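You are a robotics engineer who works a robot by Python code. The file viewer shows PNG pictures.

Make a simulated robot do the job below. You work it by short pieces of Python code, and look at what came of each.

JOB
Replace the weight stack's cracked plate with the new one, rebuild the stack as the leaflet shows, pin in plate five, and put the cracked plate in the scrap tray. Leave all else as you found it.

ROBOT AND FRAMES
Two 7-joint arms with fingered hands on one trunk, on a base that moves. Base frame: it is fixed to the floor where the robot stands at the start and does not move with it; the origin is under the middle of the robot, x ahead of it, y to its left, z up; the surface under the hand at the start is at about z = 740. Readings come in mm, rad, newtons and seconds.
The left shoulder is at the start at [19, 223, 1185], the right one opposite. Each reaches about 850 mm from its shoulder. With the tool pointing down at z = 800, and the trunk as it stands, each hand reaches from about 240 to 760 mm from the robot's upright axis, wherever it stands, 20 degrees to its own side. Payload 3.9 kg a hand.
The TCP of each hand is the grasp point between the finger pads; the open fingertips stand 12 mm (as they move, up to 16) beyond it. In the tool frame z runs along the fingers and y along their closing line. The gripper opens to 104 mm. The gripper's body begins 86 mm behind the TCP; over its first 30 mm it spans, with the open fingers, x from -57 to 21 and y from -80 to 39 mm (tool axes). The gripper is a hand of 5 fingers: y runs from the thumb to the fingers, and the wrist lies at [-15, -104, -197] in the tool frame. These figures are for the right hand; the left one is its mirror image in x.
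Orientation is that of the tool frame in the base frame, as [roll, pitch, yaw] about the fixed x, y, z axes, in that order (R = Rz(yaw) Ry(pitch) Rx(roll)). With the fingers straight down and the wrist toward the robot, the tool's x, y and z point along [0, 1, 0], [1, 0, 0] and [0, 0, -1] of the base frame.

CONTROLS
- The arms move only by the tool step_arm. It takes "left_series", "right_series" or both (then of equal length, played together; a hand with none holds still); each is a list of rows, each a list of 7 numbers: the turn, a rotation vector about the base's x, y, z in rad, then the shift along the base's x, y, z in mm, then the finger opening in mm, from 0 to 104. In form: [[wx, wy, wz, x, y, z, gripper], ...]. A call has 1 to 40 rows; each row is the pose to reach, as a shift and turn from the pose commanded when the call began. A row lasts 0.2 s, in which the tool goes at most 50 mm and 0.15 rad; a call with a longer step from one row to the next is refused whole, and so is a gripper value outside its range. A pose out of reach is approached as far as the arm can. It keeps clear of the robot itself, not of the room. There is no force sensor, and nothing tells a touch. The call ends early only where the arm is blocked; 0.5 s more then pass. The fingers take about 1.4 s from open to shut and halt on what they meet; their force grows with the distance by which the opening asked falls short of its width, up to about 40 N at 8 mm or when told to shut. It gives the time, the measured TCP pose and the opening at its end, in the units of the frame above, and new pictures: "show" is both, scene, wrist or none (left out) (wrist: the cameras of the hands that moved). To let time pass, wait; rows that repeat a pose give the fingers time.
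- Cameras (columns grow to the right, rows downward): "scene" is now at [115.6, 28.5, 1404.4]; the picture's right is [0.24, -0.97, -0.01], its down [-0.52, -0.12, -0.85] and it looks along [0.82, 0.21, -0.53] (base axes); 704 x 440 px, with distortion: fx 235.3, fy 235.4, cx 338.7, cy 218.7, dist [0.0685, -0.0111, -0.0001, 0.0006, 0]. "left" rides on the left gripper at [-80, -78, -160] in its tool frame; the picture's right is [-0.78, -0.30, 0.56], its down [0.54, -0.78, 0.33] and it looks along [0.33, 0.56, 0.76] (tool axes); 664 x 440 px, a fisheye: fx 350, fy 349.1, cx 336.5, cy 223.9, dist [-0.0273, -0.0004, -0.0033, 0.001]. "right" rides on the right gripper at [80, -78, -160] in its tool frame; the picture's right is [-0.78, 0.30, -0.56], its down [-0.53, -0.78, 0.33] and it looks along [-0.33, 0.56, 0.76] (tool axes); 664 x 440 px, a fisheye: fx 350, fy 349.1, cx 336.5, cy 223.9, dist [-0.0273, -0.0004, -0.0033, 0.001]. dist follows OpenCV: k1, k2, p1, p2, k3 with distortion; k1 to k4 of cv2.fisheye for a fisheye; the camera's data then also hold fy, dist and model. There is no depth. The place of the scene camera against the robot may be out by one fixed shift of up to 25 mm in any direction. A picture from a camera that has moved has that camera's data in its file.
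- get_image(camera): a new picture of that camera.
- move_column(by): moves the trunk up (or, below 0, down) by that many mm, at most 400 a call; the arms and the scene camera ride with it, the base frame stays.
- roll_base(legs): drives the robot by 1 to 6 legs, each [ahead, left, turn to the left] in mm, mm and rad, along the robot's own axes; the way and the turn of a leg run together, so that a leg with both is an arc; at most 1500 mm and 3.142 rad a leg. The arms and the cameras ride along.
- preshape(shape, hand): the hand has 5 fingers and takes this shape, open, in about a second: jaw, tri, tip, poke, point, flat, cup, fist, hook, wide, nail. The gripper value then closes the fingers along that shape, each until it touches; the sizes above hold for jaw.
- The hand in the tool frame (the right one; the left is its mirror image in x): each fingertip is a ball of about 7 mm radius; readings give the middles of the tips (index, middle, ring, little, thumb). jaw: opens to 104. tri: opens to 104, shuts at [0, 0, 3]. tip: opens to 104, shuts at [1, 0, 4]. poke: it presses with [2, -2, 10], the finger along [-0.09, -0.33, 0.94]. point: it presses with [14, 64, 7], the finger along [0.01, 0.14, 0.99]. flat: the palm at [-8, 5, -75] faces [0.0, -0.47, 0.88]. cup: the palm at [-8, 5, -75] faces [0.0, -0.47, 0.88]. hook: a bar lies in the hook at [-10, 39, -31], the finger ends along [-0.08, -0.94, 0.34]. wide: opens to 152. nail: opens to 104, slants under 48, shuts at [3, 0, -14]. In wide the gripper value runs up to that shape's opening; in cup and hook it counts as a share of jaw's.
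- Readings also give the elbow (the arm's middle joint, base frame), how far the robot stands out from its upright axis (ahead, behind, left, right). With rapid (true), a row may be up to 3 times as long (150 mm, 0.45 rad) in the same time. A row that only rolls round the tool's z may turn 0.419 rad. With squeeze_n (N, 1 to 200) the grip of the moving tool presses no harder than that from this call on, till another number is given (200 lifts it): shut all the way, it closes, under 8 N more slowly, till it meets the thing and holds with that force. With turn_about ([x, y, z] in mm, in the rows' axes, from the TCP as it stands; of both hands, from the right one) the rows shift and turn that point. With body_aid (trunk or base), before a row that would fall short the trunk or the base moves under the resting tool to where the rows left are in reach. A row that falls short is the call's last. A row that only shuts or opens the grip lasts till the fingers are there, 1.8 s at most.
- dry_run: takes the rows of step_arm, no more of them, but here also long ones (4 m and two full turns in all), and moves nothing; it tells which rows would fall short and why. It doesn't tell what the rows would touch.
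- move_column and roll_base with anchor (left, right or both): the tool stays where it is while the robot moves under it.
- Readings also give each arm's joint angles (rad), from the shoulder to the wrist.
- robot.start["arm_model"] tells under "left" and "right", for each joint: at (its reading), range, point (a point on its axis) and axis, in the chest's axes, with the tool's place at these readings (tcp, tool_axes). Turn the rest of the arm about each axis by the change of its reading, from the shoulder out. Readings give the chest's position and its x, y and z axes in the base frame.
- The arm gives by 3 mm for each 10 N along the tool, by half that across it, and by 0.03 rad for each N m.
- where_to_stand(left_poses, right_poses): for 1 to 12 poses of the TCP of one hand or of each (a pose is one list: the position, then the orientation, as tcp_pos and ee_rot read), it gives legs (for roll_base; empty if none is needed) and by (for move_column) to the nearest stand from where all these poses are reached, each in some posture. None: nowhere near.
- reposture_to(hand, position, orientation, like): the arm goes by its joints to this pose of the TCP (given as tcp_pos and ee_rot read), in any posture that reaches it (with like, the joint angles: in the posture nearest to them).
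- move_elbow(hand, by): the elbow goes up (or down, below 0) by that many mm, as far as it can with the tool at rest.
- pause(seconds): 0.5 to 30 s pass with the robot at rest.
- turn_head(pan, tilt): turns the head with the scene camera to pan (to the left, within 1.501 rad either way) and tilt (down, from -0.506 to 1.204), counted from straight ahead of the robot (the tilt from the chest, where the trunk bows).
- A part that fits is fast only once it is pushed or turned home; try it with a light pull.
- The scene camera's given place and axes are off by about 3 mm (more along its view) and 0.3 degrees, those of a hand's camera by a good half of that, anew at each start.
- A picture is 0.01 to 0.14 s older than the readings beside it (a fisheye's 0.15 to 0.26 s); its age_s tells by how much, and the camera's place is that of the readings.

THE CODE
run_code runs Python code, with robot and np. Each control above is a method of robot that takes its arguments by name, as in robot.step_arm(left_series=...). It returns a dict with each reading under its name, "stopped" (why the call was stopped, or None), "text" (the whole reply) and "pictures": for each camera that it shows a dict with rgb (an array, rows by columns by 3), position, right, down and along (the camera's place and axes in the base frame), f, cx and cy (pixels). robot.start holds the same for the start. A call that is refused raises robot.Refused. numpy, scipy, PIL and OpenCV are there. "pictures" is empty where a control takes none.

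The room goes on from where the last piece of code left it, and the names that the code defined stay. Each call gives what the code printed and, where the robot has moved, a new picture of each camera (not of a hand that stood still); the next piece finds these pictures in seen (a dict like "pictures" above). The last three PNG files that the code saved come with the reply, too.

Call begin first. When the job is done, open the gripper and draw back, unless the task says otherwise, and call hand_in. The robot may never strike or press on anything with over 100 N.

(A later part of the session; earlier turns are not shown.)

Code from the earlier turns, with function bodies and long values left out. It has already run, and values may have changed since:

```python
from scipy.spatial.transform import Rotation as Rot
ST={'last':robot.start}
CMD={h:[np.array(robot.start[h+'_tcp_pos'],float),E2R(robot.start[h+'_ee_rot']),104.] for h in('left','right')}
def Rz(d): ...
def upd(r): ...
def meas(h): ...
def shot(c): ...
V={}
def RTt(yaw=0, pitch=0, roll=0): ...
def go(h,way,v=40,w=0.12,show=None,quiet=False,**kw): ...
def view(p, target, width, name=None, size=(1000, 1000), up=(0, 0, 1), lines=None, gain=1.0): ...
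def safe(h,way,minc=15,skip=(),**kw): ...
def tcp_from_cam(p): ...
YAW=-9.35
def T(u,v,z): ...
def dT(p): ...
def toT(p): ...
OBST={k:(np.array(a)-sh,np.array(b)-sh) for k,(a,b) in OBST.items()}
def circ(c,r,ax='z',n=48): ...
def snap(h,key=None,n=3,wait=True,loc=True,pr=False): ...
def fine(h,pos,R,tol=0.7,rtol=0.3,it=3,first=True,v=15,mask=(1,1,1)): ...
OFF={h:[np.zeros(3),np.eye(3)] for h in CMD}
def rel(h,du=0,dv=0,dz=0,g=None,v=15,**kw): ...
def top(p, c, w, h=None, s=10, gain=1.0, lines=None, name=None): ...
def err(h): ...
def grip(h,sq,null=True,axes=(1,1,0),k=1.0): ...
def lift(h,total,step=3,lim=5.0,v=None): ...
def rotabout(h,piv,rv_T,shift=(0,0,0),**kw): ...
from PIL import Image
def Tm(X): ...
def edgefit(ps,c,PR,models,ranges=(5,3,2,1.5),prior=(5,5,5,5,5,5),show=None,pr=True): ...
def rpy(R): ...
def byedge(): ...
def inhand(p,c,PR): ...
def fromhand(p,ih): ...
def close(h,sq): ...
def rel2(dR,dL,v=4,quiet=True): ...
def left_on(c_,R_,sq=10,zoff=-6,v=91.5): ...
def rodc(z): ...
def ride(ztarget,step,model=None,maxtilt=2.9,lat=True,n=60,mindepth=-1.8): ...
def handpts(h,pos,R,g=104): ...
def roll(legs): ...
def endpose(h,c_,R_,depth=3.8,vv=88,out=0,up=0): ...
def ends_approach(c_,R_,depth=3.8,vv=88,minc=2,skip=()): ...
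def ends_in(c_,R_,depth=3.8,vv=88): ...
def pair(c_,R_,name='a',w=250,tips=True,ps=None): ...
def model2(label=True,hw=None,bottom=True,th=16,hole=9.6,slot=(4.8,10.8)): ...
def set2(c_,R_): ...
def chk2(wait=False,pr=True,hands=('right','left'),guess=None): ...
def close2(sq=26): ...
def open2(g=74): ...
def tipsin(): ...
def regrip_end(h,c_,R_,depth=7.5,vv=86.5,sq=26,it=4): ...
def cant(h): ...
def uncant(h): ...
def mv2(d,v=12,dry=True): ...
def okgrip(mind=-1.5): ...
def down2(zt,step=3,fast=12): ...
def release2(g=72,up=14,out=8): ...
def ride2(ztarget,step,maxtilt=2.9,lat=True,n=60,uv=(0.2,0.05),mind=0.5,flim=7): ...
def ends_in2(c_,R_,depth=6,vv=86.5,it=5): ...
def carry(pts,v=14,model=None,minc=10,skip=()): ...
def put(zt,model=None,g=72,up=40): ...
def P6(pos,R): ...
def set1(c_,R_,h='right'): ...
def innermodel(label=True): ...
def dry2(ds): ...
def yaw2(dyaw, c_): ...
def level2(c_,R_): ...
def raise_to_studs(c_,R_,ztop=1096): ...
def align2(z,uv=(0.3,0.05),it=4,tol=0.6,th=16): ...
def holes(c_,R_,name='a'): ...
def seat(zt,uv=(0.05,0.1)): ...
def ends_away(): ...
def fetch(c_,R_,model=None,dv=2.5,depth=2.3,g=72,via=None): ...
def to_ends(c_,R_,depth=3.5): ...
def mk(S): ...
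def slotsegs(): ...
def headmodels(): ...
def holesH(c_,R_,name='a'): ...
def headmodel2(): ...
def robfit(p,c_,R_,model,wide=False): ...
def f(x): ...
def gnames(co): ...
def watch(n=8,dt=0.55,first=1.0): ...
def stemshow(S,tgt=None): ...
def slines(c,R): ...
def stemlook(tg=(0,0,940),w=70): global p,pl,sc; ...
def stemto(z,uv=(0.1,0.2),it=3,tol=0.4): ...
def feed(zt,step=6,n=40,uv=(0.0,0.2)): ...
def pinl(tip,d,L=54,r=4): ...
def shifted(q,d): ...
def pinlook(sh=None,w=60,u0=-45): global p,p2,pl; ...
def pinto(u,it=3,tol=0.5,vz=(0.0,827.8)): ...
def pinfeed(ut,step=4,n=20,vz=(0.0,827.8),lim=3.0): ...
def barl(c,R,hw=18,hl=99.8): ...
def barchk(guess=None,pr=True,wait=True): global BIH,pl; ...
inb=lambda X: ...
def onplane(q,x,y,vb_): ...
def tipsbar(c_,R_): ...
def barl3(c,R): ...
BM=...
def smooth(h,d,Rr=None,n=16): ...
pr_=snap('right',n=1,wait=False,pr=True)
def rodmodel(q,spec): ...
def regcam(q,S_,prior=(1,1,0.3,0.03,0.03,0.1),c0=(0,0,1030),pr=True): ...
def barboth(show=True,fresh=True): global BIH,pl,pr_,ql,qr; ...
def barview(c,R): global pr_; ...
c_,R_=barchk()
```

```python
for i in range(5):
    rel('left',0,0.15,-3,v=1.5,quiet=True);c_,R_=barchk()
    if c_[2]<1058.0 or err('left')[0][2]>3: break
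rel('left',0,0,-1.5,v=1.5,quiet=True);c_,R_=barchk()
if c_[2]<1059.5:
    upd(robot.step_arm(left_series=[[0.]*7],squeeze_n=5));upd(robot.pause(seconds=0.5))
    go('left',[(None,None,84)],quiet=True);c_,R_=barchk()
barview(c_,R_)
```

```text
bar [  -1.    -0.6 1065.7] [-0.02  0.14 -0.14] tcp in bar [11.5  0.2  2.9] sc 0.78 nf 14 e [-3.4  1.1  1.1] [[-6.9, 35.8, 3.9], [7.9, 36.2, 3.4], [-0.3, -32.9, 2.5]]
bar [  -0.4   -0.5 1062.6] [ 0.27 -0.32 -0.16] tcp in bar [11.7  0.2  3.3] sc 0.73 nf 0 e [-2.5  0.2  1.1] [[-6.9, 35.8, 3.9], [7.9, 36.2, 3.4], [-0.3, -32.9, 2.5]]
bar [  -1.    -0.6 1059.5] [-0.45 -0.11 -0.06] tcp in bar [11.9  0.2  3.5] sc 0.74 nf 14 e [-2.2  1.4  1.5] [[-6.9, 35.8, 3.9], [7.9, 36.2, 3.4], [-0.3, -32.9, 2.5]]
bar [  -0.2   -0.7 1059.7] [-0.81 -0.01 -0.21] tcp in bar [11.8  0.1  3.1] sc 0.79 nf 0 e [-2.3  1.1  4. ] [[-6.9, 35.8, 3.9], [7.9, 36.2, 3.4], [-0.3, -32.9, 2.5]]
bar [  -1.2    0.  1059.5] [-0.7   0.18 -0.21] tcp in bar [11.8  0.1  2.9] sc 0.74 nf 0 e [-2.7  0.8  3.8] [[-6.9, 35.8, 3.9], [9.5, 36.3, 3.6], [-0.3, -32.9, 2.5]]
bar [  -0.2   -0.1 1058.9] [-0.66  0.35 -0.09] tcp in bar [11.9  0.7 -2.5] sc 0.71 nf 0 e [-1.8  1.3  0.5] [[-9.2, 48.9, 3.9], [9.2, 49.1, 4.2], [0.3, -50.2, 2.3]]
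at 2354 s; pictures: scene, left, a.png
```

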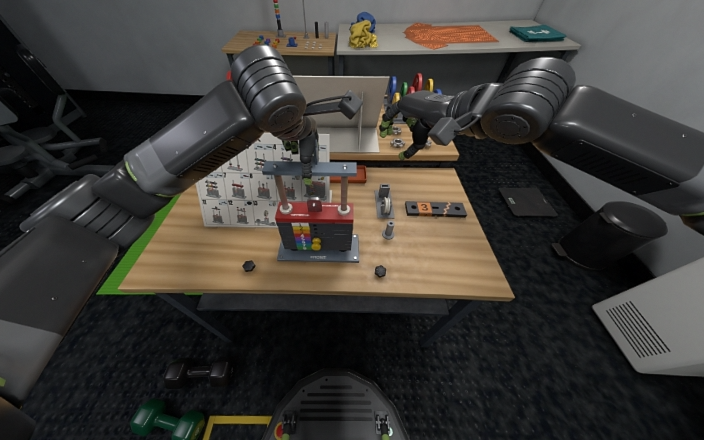

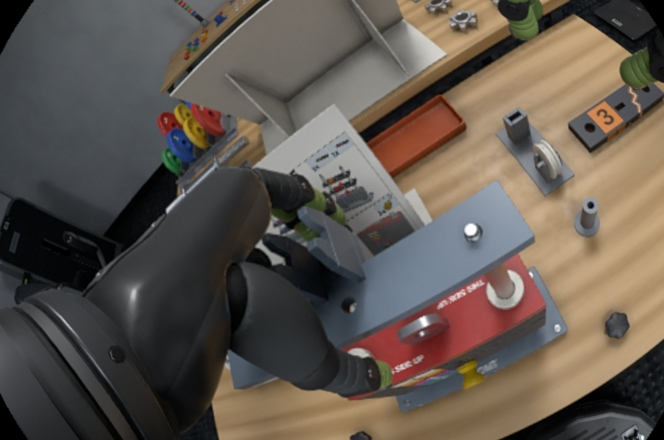

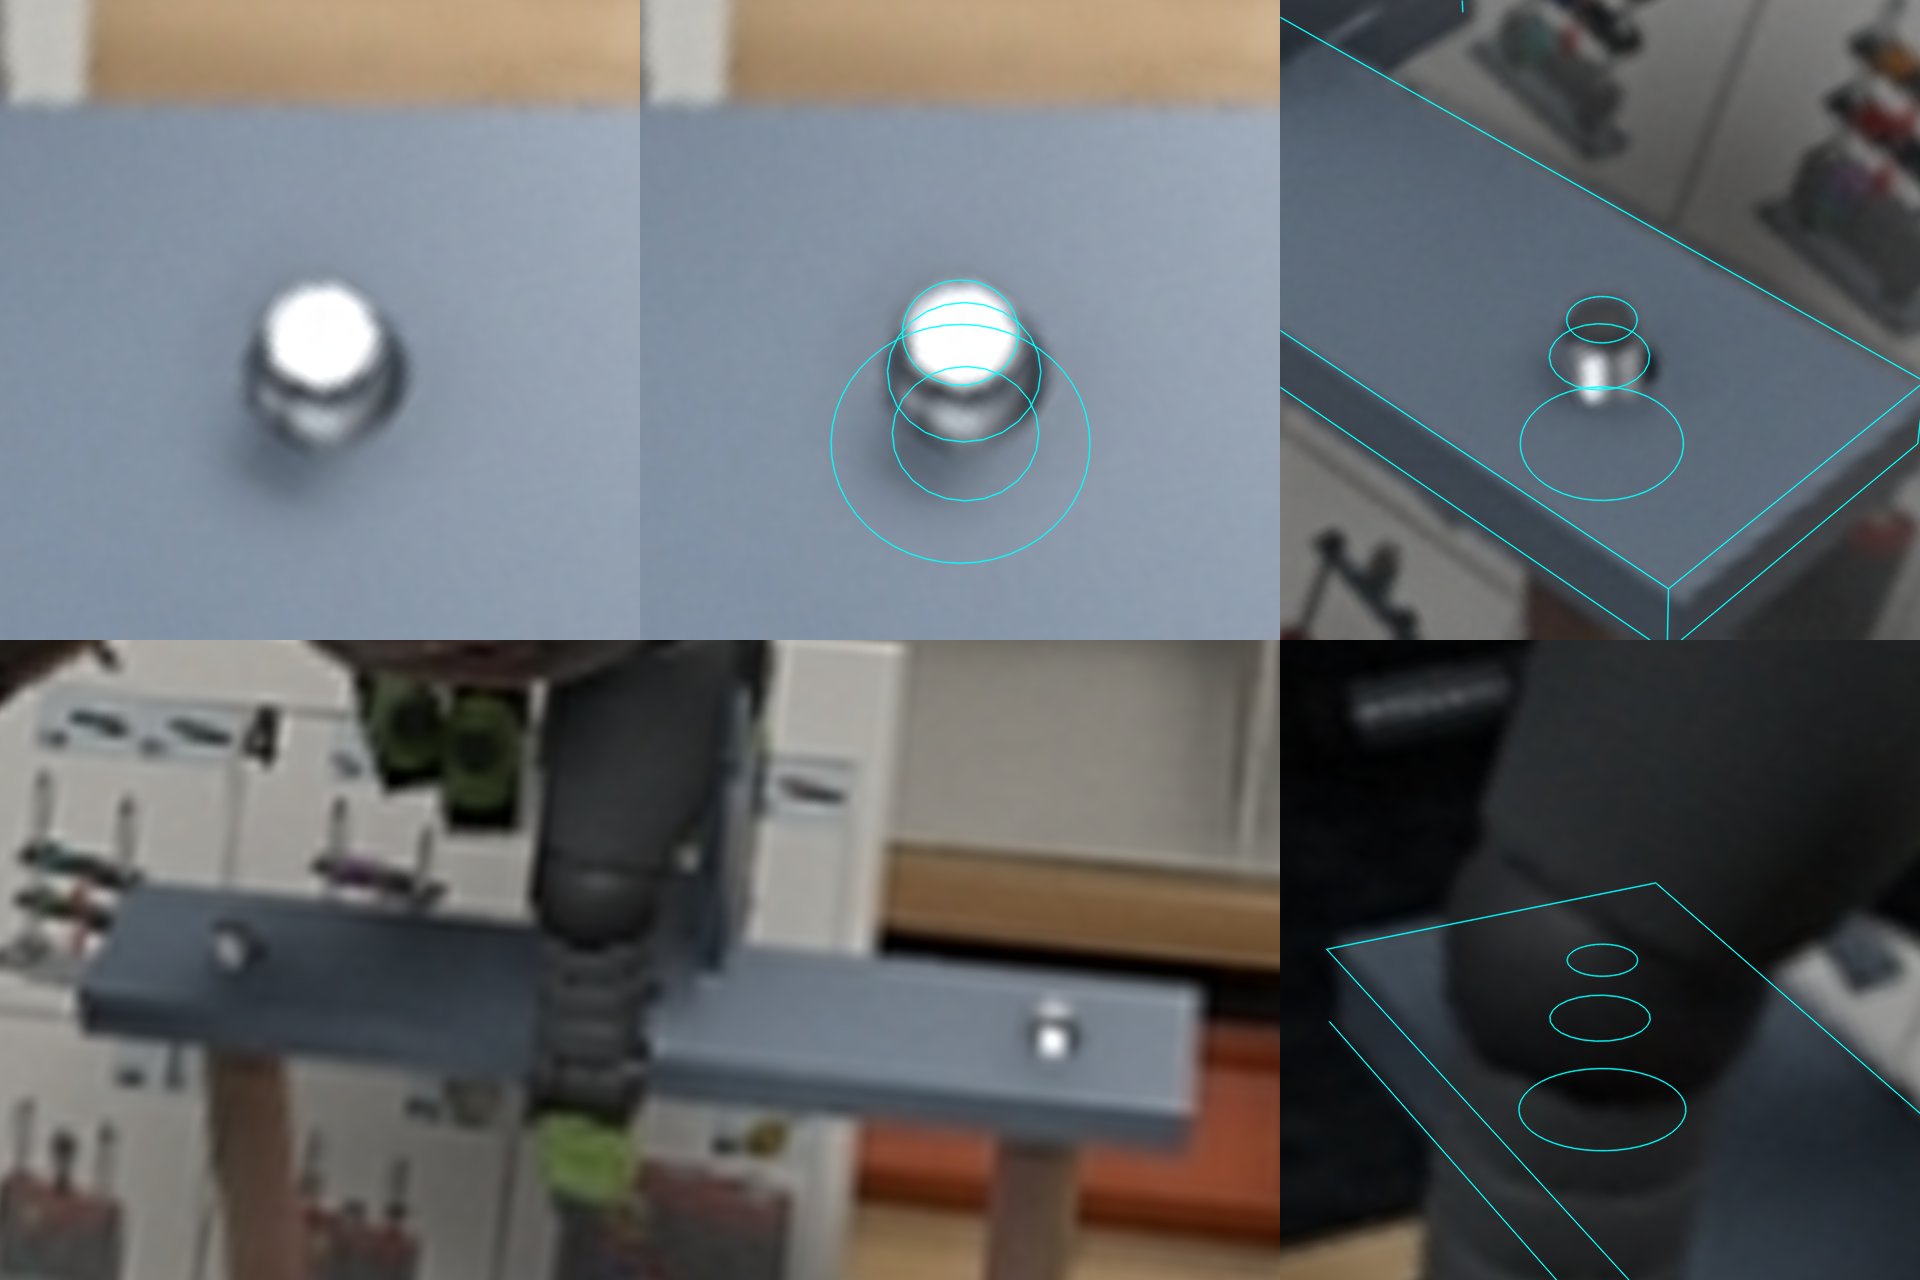

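```python
rel('left',-2,0,72,v=10,quiet=True)
OBST['xbar']=(np.array([-18.,-100,1048]),np.array([18.,100,1058]));OBST['fork']=(np.array([8.,-15,1048]),np.array([42.,15,1103]))
pl=snap('left','bar_on',pr=True);c_,R_=edgefit(pl,(0,0,1058),np.eye(3),BM)
OFF['left']=[np.zeros(3),np.eye(3)]
safe('left',[(T(-10,190,1130),RTt(0),60),(T(-74,215,1000),RTt(0),60),(T(-74,201,830),RTt(0),60)],v=35,skip=('fork',))
pl=snap('left','kl1',pr=True)
for k in ('knobs','knobR_inhand','knobR_table','knobL_inhand','knobL_table'): print(k,V[k]['hand'],toT(V[k]['ep']),V[k]['tips'][[0,1,4]].tolist(),(Rz(-YAW)@V[k]['eR'])[:2,1].round(2))
a=np.hstack([V[k]['rgb'] for k in ('knobR_inhand','knobL_inhand','knobL_table')])
b=np.hstack([top(pl,(-74,201,757),60,60,s=11),top(V['knobL_table'],(-74,201,757),60,60,s=11),view(V['knobL_inhand'],V['knobL_inhand']['ep']-[0,0,5],60,size=(672,660),gain=1.6)['out']])
Image.fromarray(np.vstack([a,b])).save('a.png')
```

```text
snap left feat 37 cam [   9.26    0.33 1128.85] read [   7.84   -0.18 1128.8 ] cmd [  10.95   -1.22 1128.74]
 fit n 101 mad 0.08 c [  -0.46    0.16 1059.28] rpy [-0.3   0.55 -0.03]
min clear 58 at [   4.5    57.61 1129.13]
clear {'rodL': (58, 4)}
every row is in reach
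left t 2360.8 T [-75.61 198.9  831.5 ] err [-1.61 -2.1   1.5 ] rot [-0.23 -0.38  0.25] g 59.7 q [ 0.69  1.05 -1.07  2.06  0.5  -1.11  1.06]
 snap left feat 73 cam [-73.67 199.03 831.13] read [-75.17 199.28 831.5 ] cmd [-74. 201. 830.]
knobs right [   0.27  -75.04 1100.05] [[9.1, 37.0, 3.7], [-9.4, 37.3, 4.5], [-0.2, -37.8, 2.7]] [1. 0.]
knobR_inhand right [   1.15  -76.04 1110.07] [[8.2, 17.9, 3.2], [-8.9, 17.7, 3.8], [0.0, -22.8, 2.9]] [0.87 0.5 ]
knobR_table right [ -79.84 -191.38  804.51] [[8.1, 34.9, 3.6], [-8.9, 34.6, 3.5], [-0.2, -36.5, 4.0]] [0.87 0.5 ]
knobL_inhand left [   2.44   75.74 1110.72] [[-8.6, 20.4, 3.7], [7.7, 20.6, 4.5], [0.1, -21.0, 3.3]] [ 0.87 -0.5 ]
knobL_table left [-74.16 200.35 804.41] [[-8.2, 34.9, 4.9], [8.8, 33.6, 4.0], [0.3, -36.1, 2.8]] [ 0.86 -0.5 ]
at 2361 s; pictures: scene, left, a.png
```

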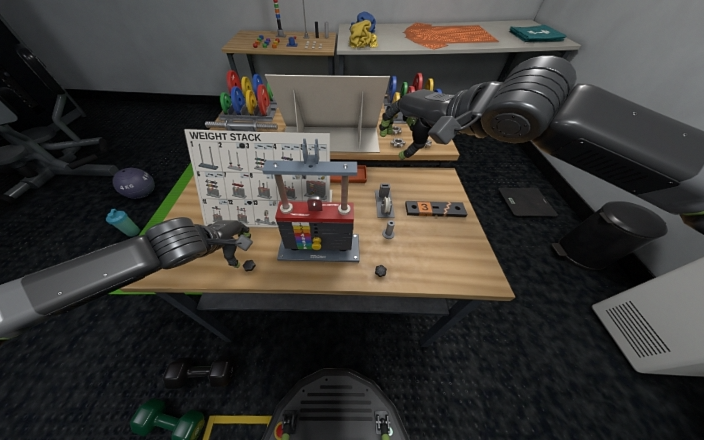

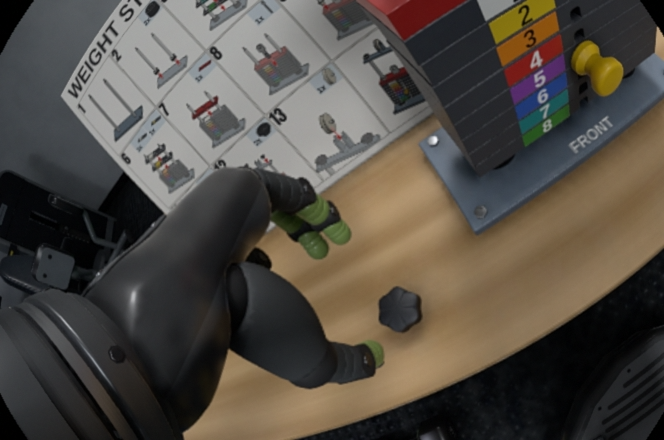

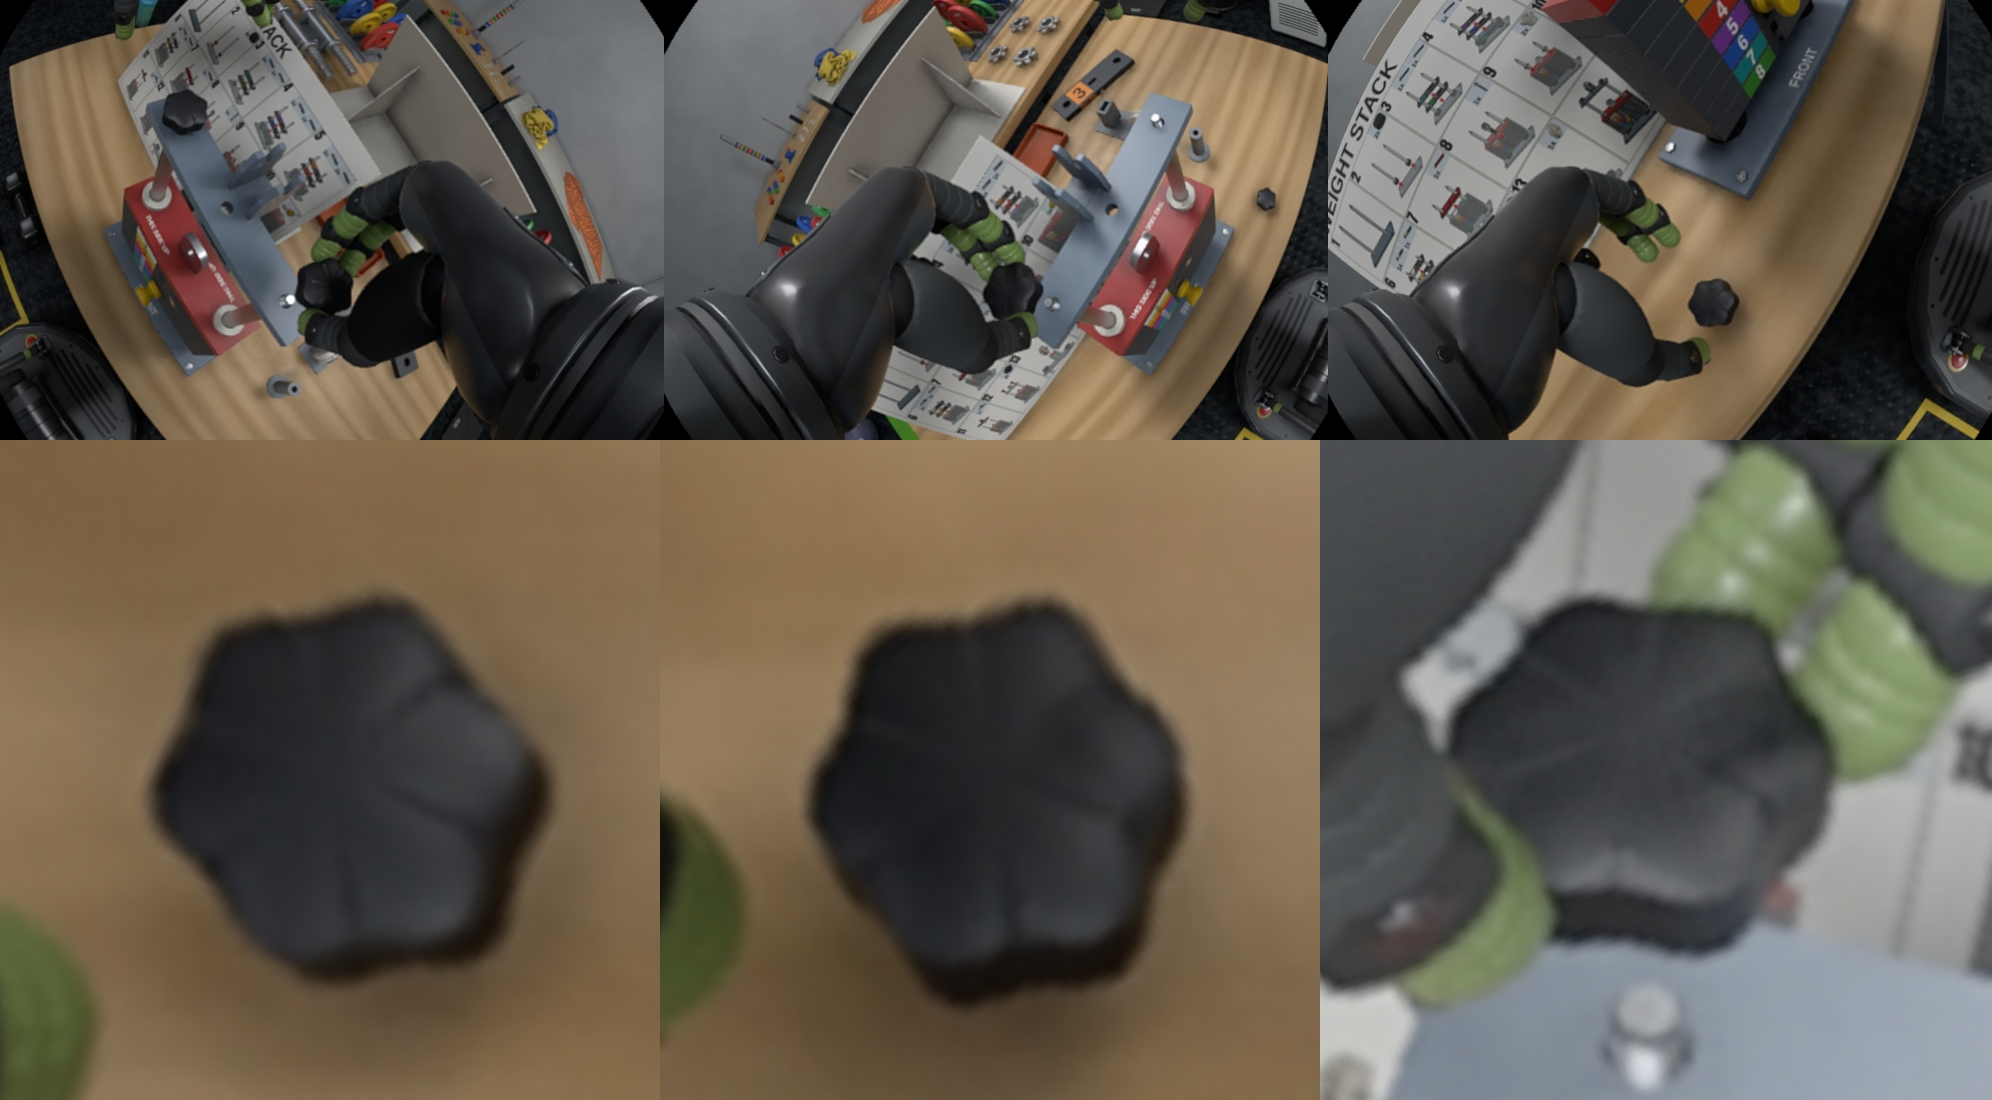

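```python
def knobm(z,ph=0,R1=17.0,R2=14.9,t0=0,t1=360,n=48):
    t=np.radians(np.linspace(t0,t1,n,endpoint=False));f=lambda t:((R1+R2)/2-(R1-R2)/2*np.cos(6*(t-np.radians(ph))))[:,None]*np.c_[np.cos(t),np.sin(t)]
    X=f(t);D=f(t+1e-3)-X;D/=np.linalg.norm(D,axis=1)[:,None];return np.c_[X,z+0*t],np.c_[D,0*t]
def knobl(c,R,zs=(0,-9)):
    out=[]
    for z in zs:
        X=knobm(z,n=72)[0];out.append(list(Tm(np.array(c)+np.r_[X,X[:1]]@R.T)))
    return out
# two views give the height of the rim
qa,qb=V['kl1'],V['knobL_table']
Image.fromarray(np.hstack([view(q_,T(-74.5,200.6,752),56,size=(640,640),gain=1.8,lines=knobl((-74.5,200.6,757),Rz(9)))['out'] for q_ in (qa,qb,V['bar2'])])).save('a.png')
```

```text
at 2361 s; pictures: a.png
```

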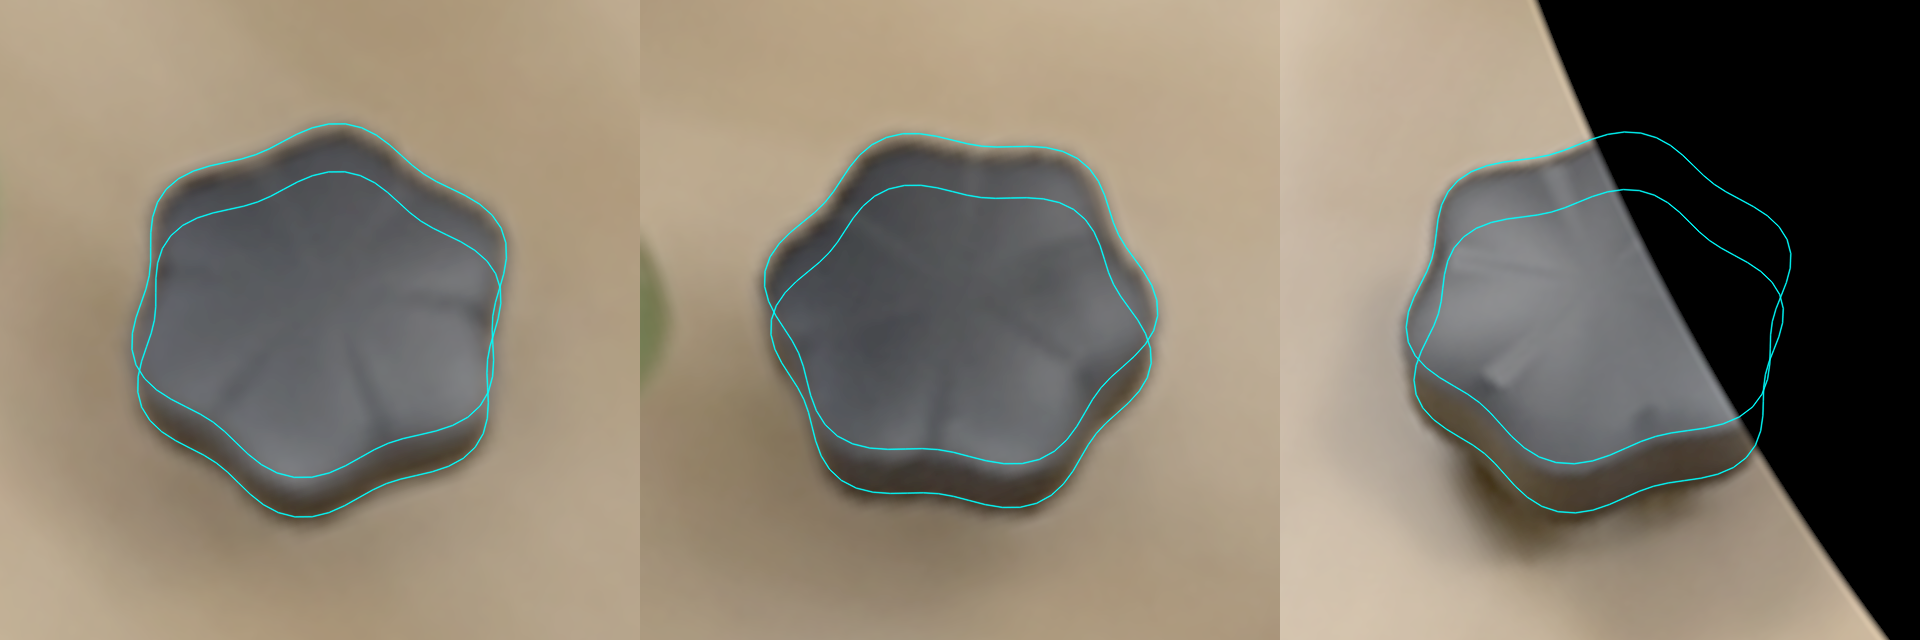

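```python
KC=np.array([-74.8,200.7,756.3]);Rk=RTt(9)
fine('left',T(KC[0],KC[1],790),Rk,v=15,it=1)
go('left',[(None,None,52)],quiet=True)
fine('left',T(KC[0],KC[1],755.6),Rk,v=8,it=3,tol=0.6)
grip('left',14)
q0=snap('left','kl2',pr=True)
lift('left',24,step=8)
q1=snap('left','kl3',pr=True);print(q1['tips'][[0,1,4]].tolist())
KIH={'left':inhand(q0,KC,Rz(9))};print(KIH['left'][0])
Image.fromarray(np.hstack([view(q_,q_['ep']-[0,0,4],60,size=(800,800),gain=1.8,lines=knobl(*fromhand(q_,KIH['left']),zs=(0,-9.5)))['out'] for q_ in (q0,q1)])).save('a.png')
```

```text
fine left feat 66 err [-0.63  0.85  0.48] rot [ 0.21 -0.06 -0.17]
 fine left feat 67 err [-0.96  0.36  0.55] rot [-0.3  -0.06  0.3 ]
 fine left feat 57 err [-0.53  1.71  0.47] rot [-0.24 -0.09  0.37]
 fine left feat 54 err [ 0.02 -0.45 -0.95] rot [ 0.15 -0.04 -0.17]
 fine left feat 55 err [-0.42  0.24  0.4 ] rot [ 0.17 -0.03 -0.18]
grip 26.6 defl [-0.1  -0.02 -0.1 ] [0. 0. 0.] [[-8.5, 19.8, 3.7], [8.6, 19.6, 4.3], [25.4, -7.0, -63.0], [36.2, -6.6, -68.2], [-0.4, -21.1, 3.2]]
 snap left feat 55 cam [-75.04 200.78 755.83] read [-76.07 201.06 756.  ] cmd [-73.83 198.91 755.6 ]
[[-0.9, -0.2, 0.6], [0.1, -0.4, -0.1], [-1.5, -0.6, -1.3]]
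 snap left feat 60 cam [-76.83 200.48 778.36] read [-77.71 200.58 778.6 ] cmd [-73.83 198.91 779.6 ]
[[-8.5, 19.8, 3.7], [8.6, 19.6, 4.3], [-0.5, -21.6, 3.1]]
[ 0.23 -0.11  0.47]
at 2376 s; pictures: scene, left, a.png
```

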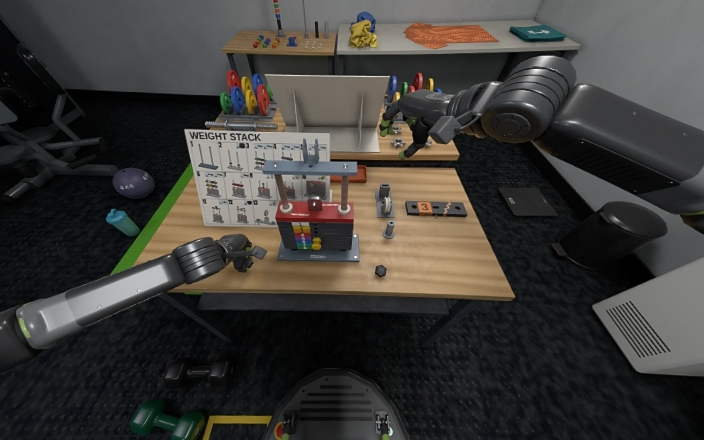

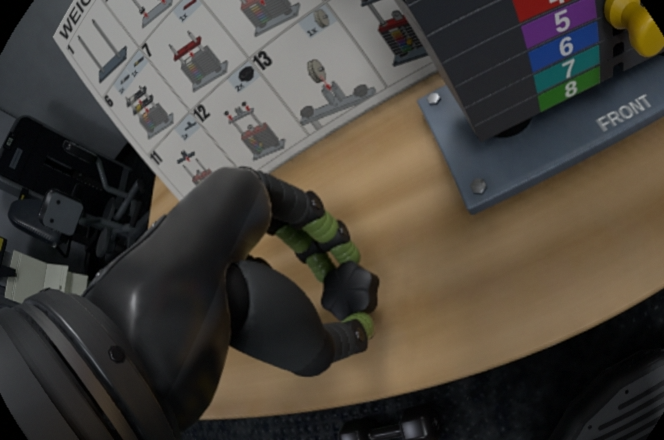

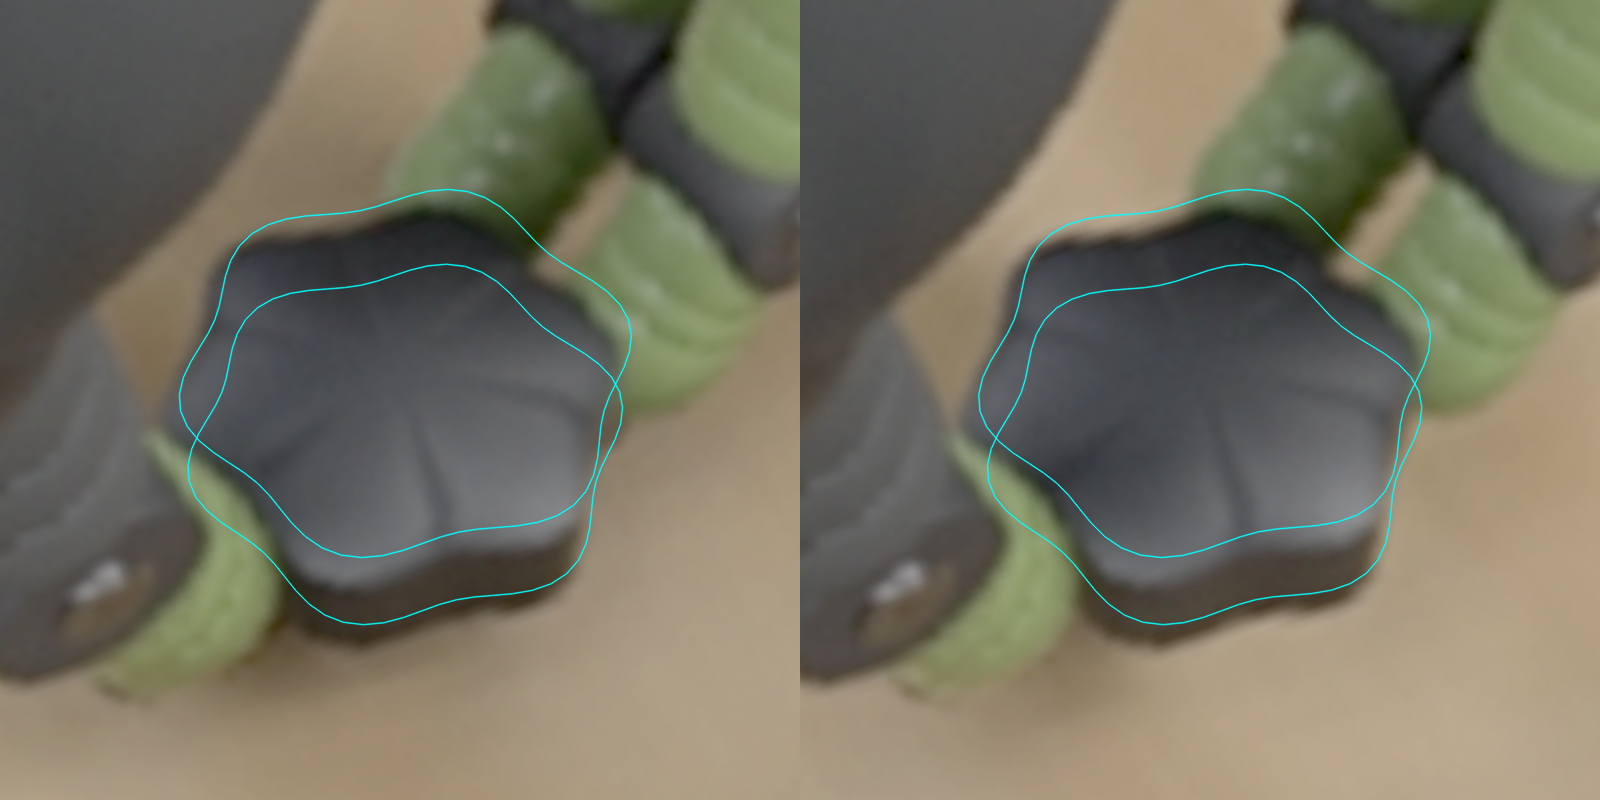

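```python
def knobfit(q,c,R,excl=None,pr=True,prior=(3,3,0.05,0.1,0.1,5)):
    cam=R.T@(toT(q['position'])-c);az=np.arctan2(cam[1],cam[0]);S_=[]
    for z,side in ((0,-1),(-9.5,1)):
        X,D=knobm(z,n=72);t=np.arctan2(X[:,1],X[:,0]);m=side*np.cos(t-az)>0.25
        if excl is not None:
            for e_ in excl:
                e_=R.T@(e_-c);m&=np.cos(t-np.arctan2(e_[1],e_[0]))<np.cos(np.radians(42))
        S_.append((X[m],D[m]))
    c,R=edgefit(q,c,R,mk(S_),ranges=(4,2.5,1.5),prior=prior,pr=pr)
    return c,R
def thumbT(q):
    tp,tR=tcp_from_cam(q);return toT(tp+tR@q['tips'][4])
c0,R0k=knobfit(q0,KC+[-1.5,0,0],Rz(9),[thumbT(q0)]);byedge()
KIH['left']=inhand(q0,c0,R0k);print(KIH['left'][0])
c1,R1=knobfit(q1,*fromhand(q1,KIH['left']),[thumbT(q1)]);KIH['left']=inhand(q1,c1,R1);print(KIH['left'][0])
def tcpfor(h,c,yaw):
    return T(*(np.array(c)-Rz(yaw)@KIH[h][0]))
safe('left',[(T(-74,205,1000),Rk),(T(-40,160,1105),RTt(-15)),(tcpfor('left',(0.2,75.05,1100),-30),RTt(-30))],v=30,minc=10)
OFF['left']=[np.zeros(3),np.eye(3)]
def knobto(h,c,yaw,it=3,tol=0.45,v=3):
    for i in range(it+1):
        q=snap(h,n=1);ck,Rk_=fromhand(q,KIH[h]);e=np.array(c)-ck;er=Rot.from_matrix(RTt(yaw)@q['eR'].T).as_rotvec()
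        print(' knob',ck,'rot',dT(np.degrees(er)),'nf',q['nf'])
        if (np.abs(e[:2]).max()<tol and abs(e[2])<1.0) or i==it: break
        go(h,[(CMD[h][0]+0.85*Rz(YAW)@e,Rot.from_rotvec(0.7*er).as_matrix()@CMD[h][1])],v=v,quiet=True)
    return q
q=knobto('left',(0.2,75.05,1086),-30)
def knoblook(h,s_):
    global pr_
    o='right' if h=='left' else 'left';q=snap(h,n=3);qo=snap(o,n=3,wait=False);sc=shot('scene');ck,Rk_=fromhand(q,KIH[h])
    c1,R1=knobfit(q,ck,Rk_,[thumbT(q)]);print(' pred',ck,'fit',c1,'e',err(h)[0],'nf',q['nf'],qo['nf'])
    L_=knobl(c1,R1,(0,-9.5))+[circ(c1+[0,0,-17],7.5),circ((0.2,s_,1064),3.3),circ((0.2,s_,1058.5),4.5),[T(0.2,s_,1030),T(0.2,s_,1064)]]
    ims=[view(x,T(0,s_,1070),60,size=(640,640),gain=1.6,lines=L_)['out'] for x in (q,qo,sc)];im2=[view(x,T(0,s_,1070),60,size=(640,640),gain=1.6)['out'] for x in (q,qo,sc)]
    Image.fromarray(np.vstack([np.hstack(ims),np.hstack(im2)[80:560]])).save('a.png');return c1,R1
c1,R1=knoblook('left',75.05)
```

```text
fit n 45 mad 0.32 c [-76.68 199.88 756.33] rpy [ 0.04 -0.03 10.62]
  by edge [(0, -0.21, 29), (1, -0.33, 16)]
[-1.75 -0.63  0.5 ]
 fit n 48 mad 0.21 c [-78.52 199.54 778.88] rpy [ 0.05 -0.08 10.43]
[-1.81 -0.67  0.52]
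min clear 23 at [  -3.91   86.91 1100.27]
clear {'rodL': (23, 0), 'xbar': (30, 0), 'fork': (49, 7)}
every row is in reach
left t 2379.6 T [  -0.81   74.5  1098.3 ] err [-2.92 -0.22 -1.18] rot [ 0.05 -0.26 -0.06] g 26.2 q [ 1.33  0.65 -0.87  1.81  1.17 -1.55  0.43]
 knob [  -1.32   74.79 1098.93] rot [ 0.11  0.11 -0.01] nf 58
 knob [   0.33   76.24 1088.28] rot [ 0.08  0.06 -0.05] nf 63
 knob [  -0.81   75.67 1087.02] rot [ 0.1   0.1  -0.01] nf 62
 knob [   0.99   75.31 1086.27] rot [ 0.07  0.08 -0.06] nf 62
 fit n 47 mad 0.11 c [   1.01   74.71 1085.97] rpy [ -0.1   -0.11 -27.7 ]
 pred [   1.11   75.06 1085.96] fit [   1.01   74.71 1085.97] e [-1.73  1.83  0.72] nf 62 43
at 2385 s; pictures: scene, left, a.png
```

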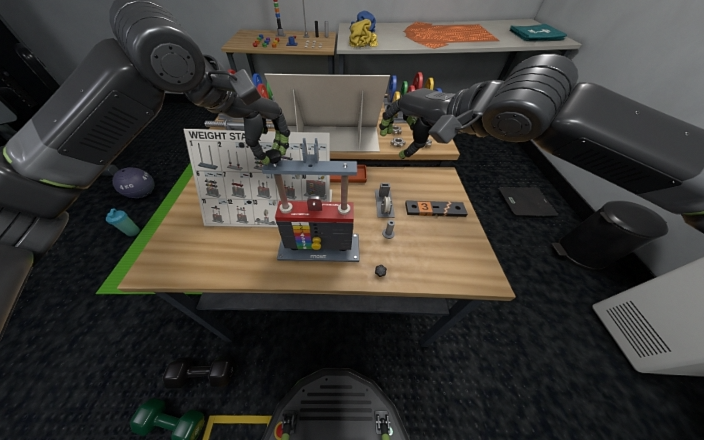

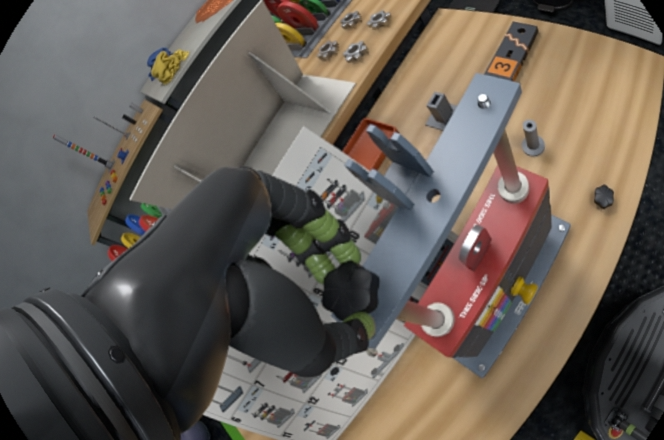

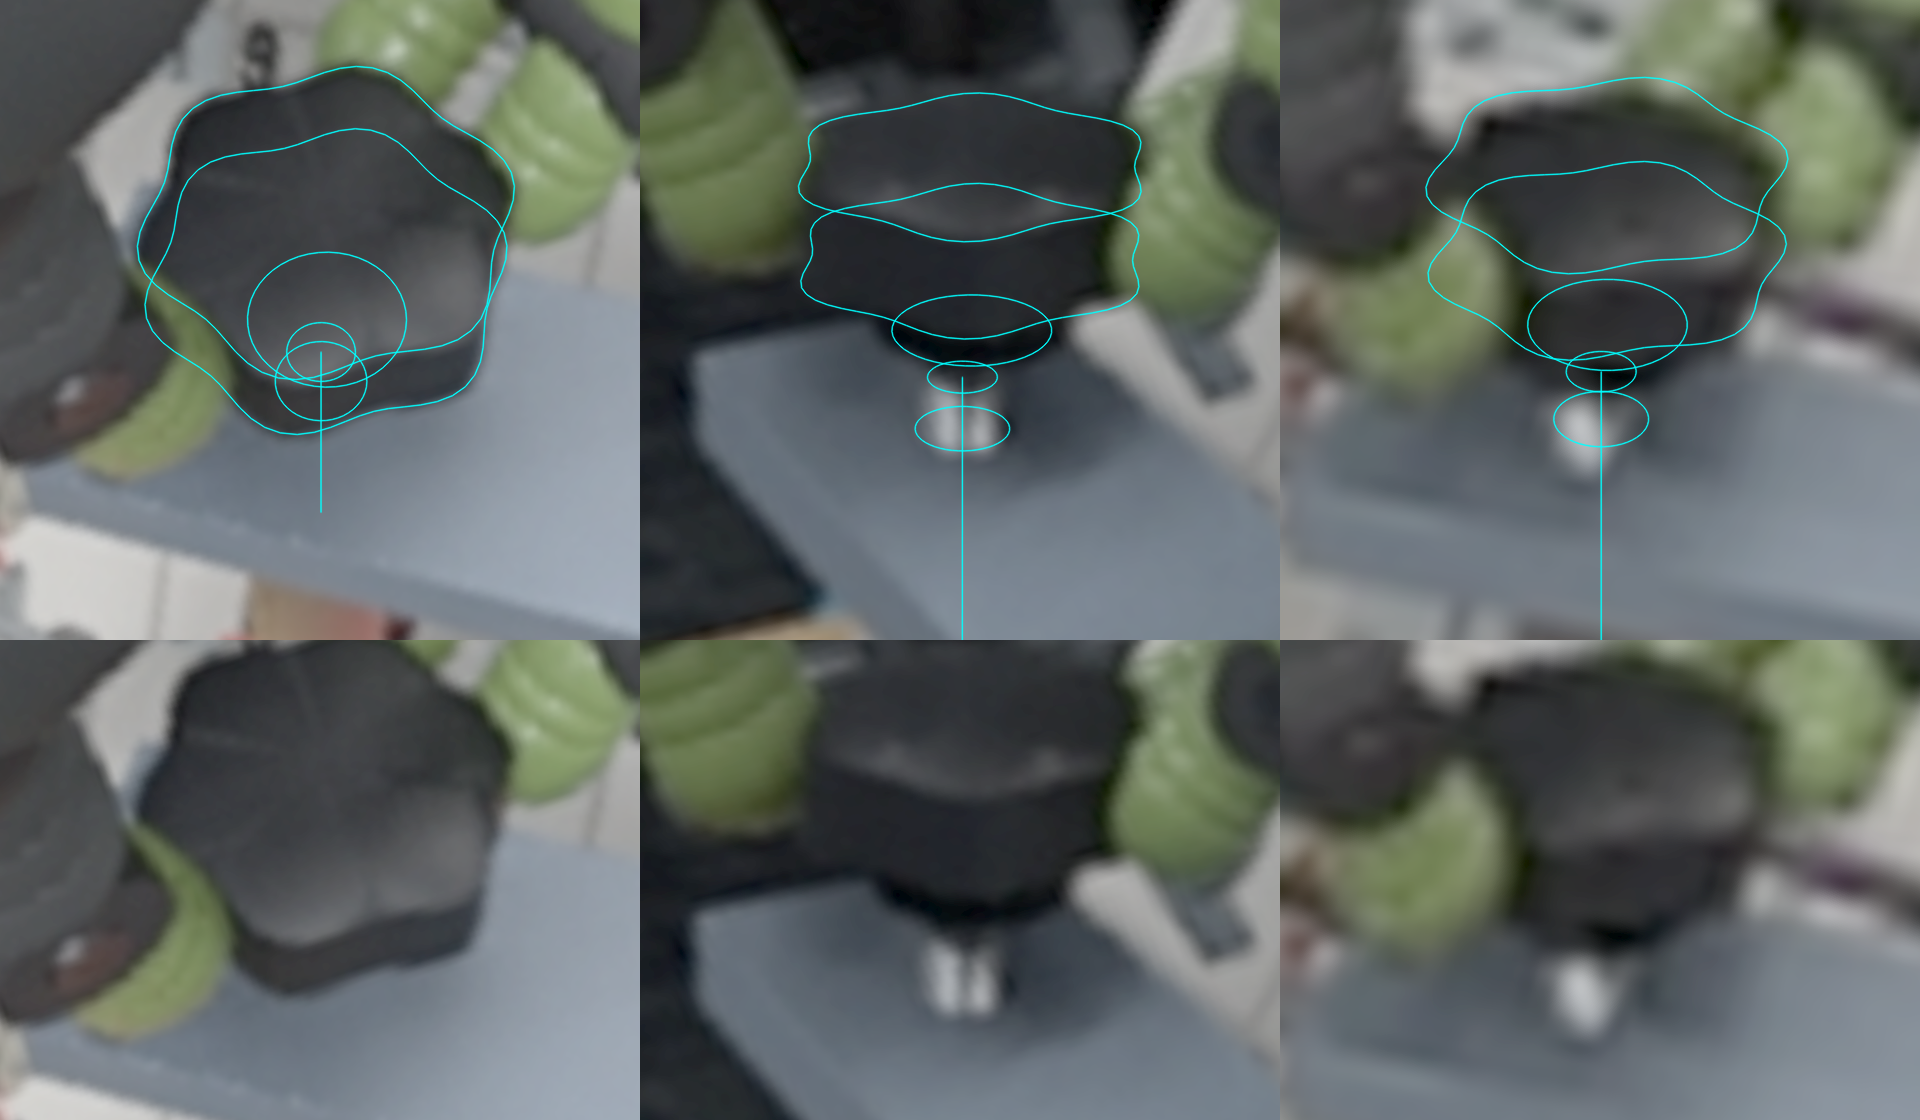

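```python
KIH['left']=inhand(ST['snapleft'],c1,R1)
def turnabout(h,piv,deg,dz=0,w=0.1):
    n=max(1,int(np.ceil(abs(np.radians(deg))/w)));p_,R_0,_=CMD[h]
    off=CMD[h][0]-meas(h)[0] if False else 0
    P0=p_+Rz(YAW)@np.array(piv,float)   # pivot given relative to the TCP, in table axes
    return go(h,[(P0+Rz(deg*i/n)@(p_-P0)+np.array([0,0,dz*i/n]),Rz(deg*i/n)@R_0) for i in range(1,n+1)],w=0.2,quiet=True)
def kpiv(h):
    q=ST['snap'+h];return (fromhand(q,KIH[h])[0]-toT(tcp_from_cam(q)[0]))*[1,1,0]
turnabout('left',kpiv('left'),60)
q=knobto('left',(0.1,75.1,1083.5),30,it=4,tol=0.4,v=2)
for i in range(3):
    rel('left',dz=-2,v=1.5,quiet=True);q=snap('left',n=1);ck,_=fromhand(q,KIH['left']);print(ck,err('left')[0],q['tips'][[0,1,4]].tolist())
c1,R1=knoblook('left',75.05)
```

```text
knob [   2.31   76.52 1086.27] rot [-0.05 -0.1   0.14] nf 95
 knob [   0.13   75.07 1082.95] rot [-0.09 -0.12  0.18] nf 90
[   0.15   75.47 1081.23] [-2.57  1.91 -1.02] [[-8.8, 20.1, 4.4], [8.6, 19.3, 3.9], [0.1, -21.9, 3.3]]
[   0.37   75.1  1080.49] [-2.36  1.84  0.58] [[-8.8, 20.1, 4.4], [8.6, 19.3, 3.9], [0.1, -21.9, 3.3]]
[   0.37   75.22 1080.11] [-3.44  2.27  3.18] [[-8.8, 20.1, 4.4], [8.1, 17.1, 3.1], [0.1, -21.9, 3.3]]
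 fit n 45 mad 0.31 c [   0.04   75.91 1080.08] rpy [ 0.03 -0.13 32.94]
 pred [   0.42   75.21 1080.05] fit [   0.04   75.91 1080.08] e [-3.44  2.27  3.18] nf 80 42
at 2394 s; pictures: scene, left, a.png
```

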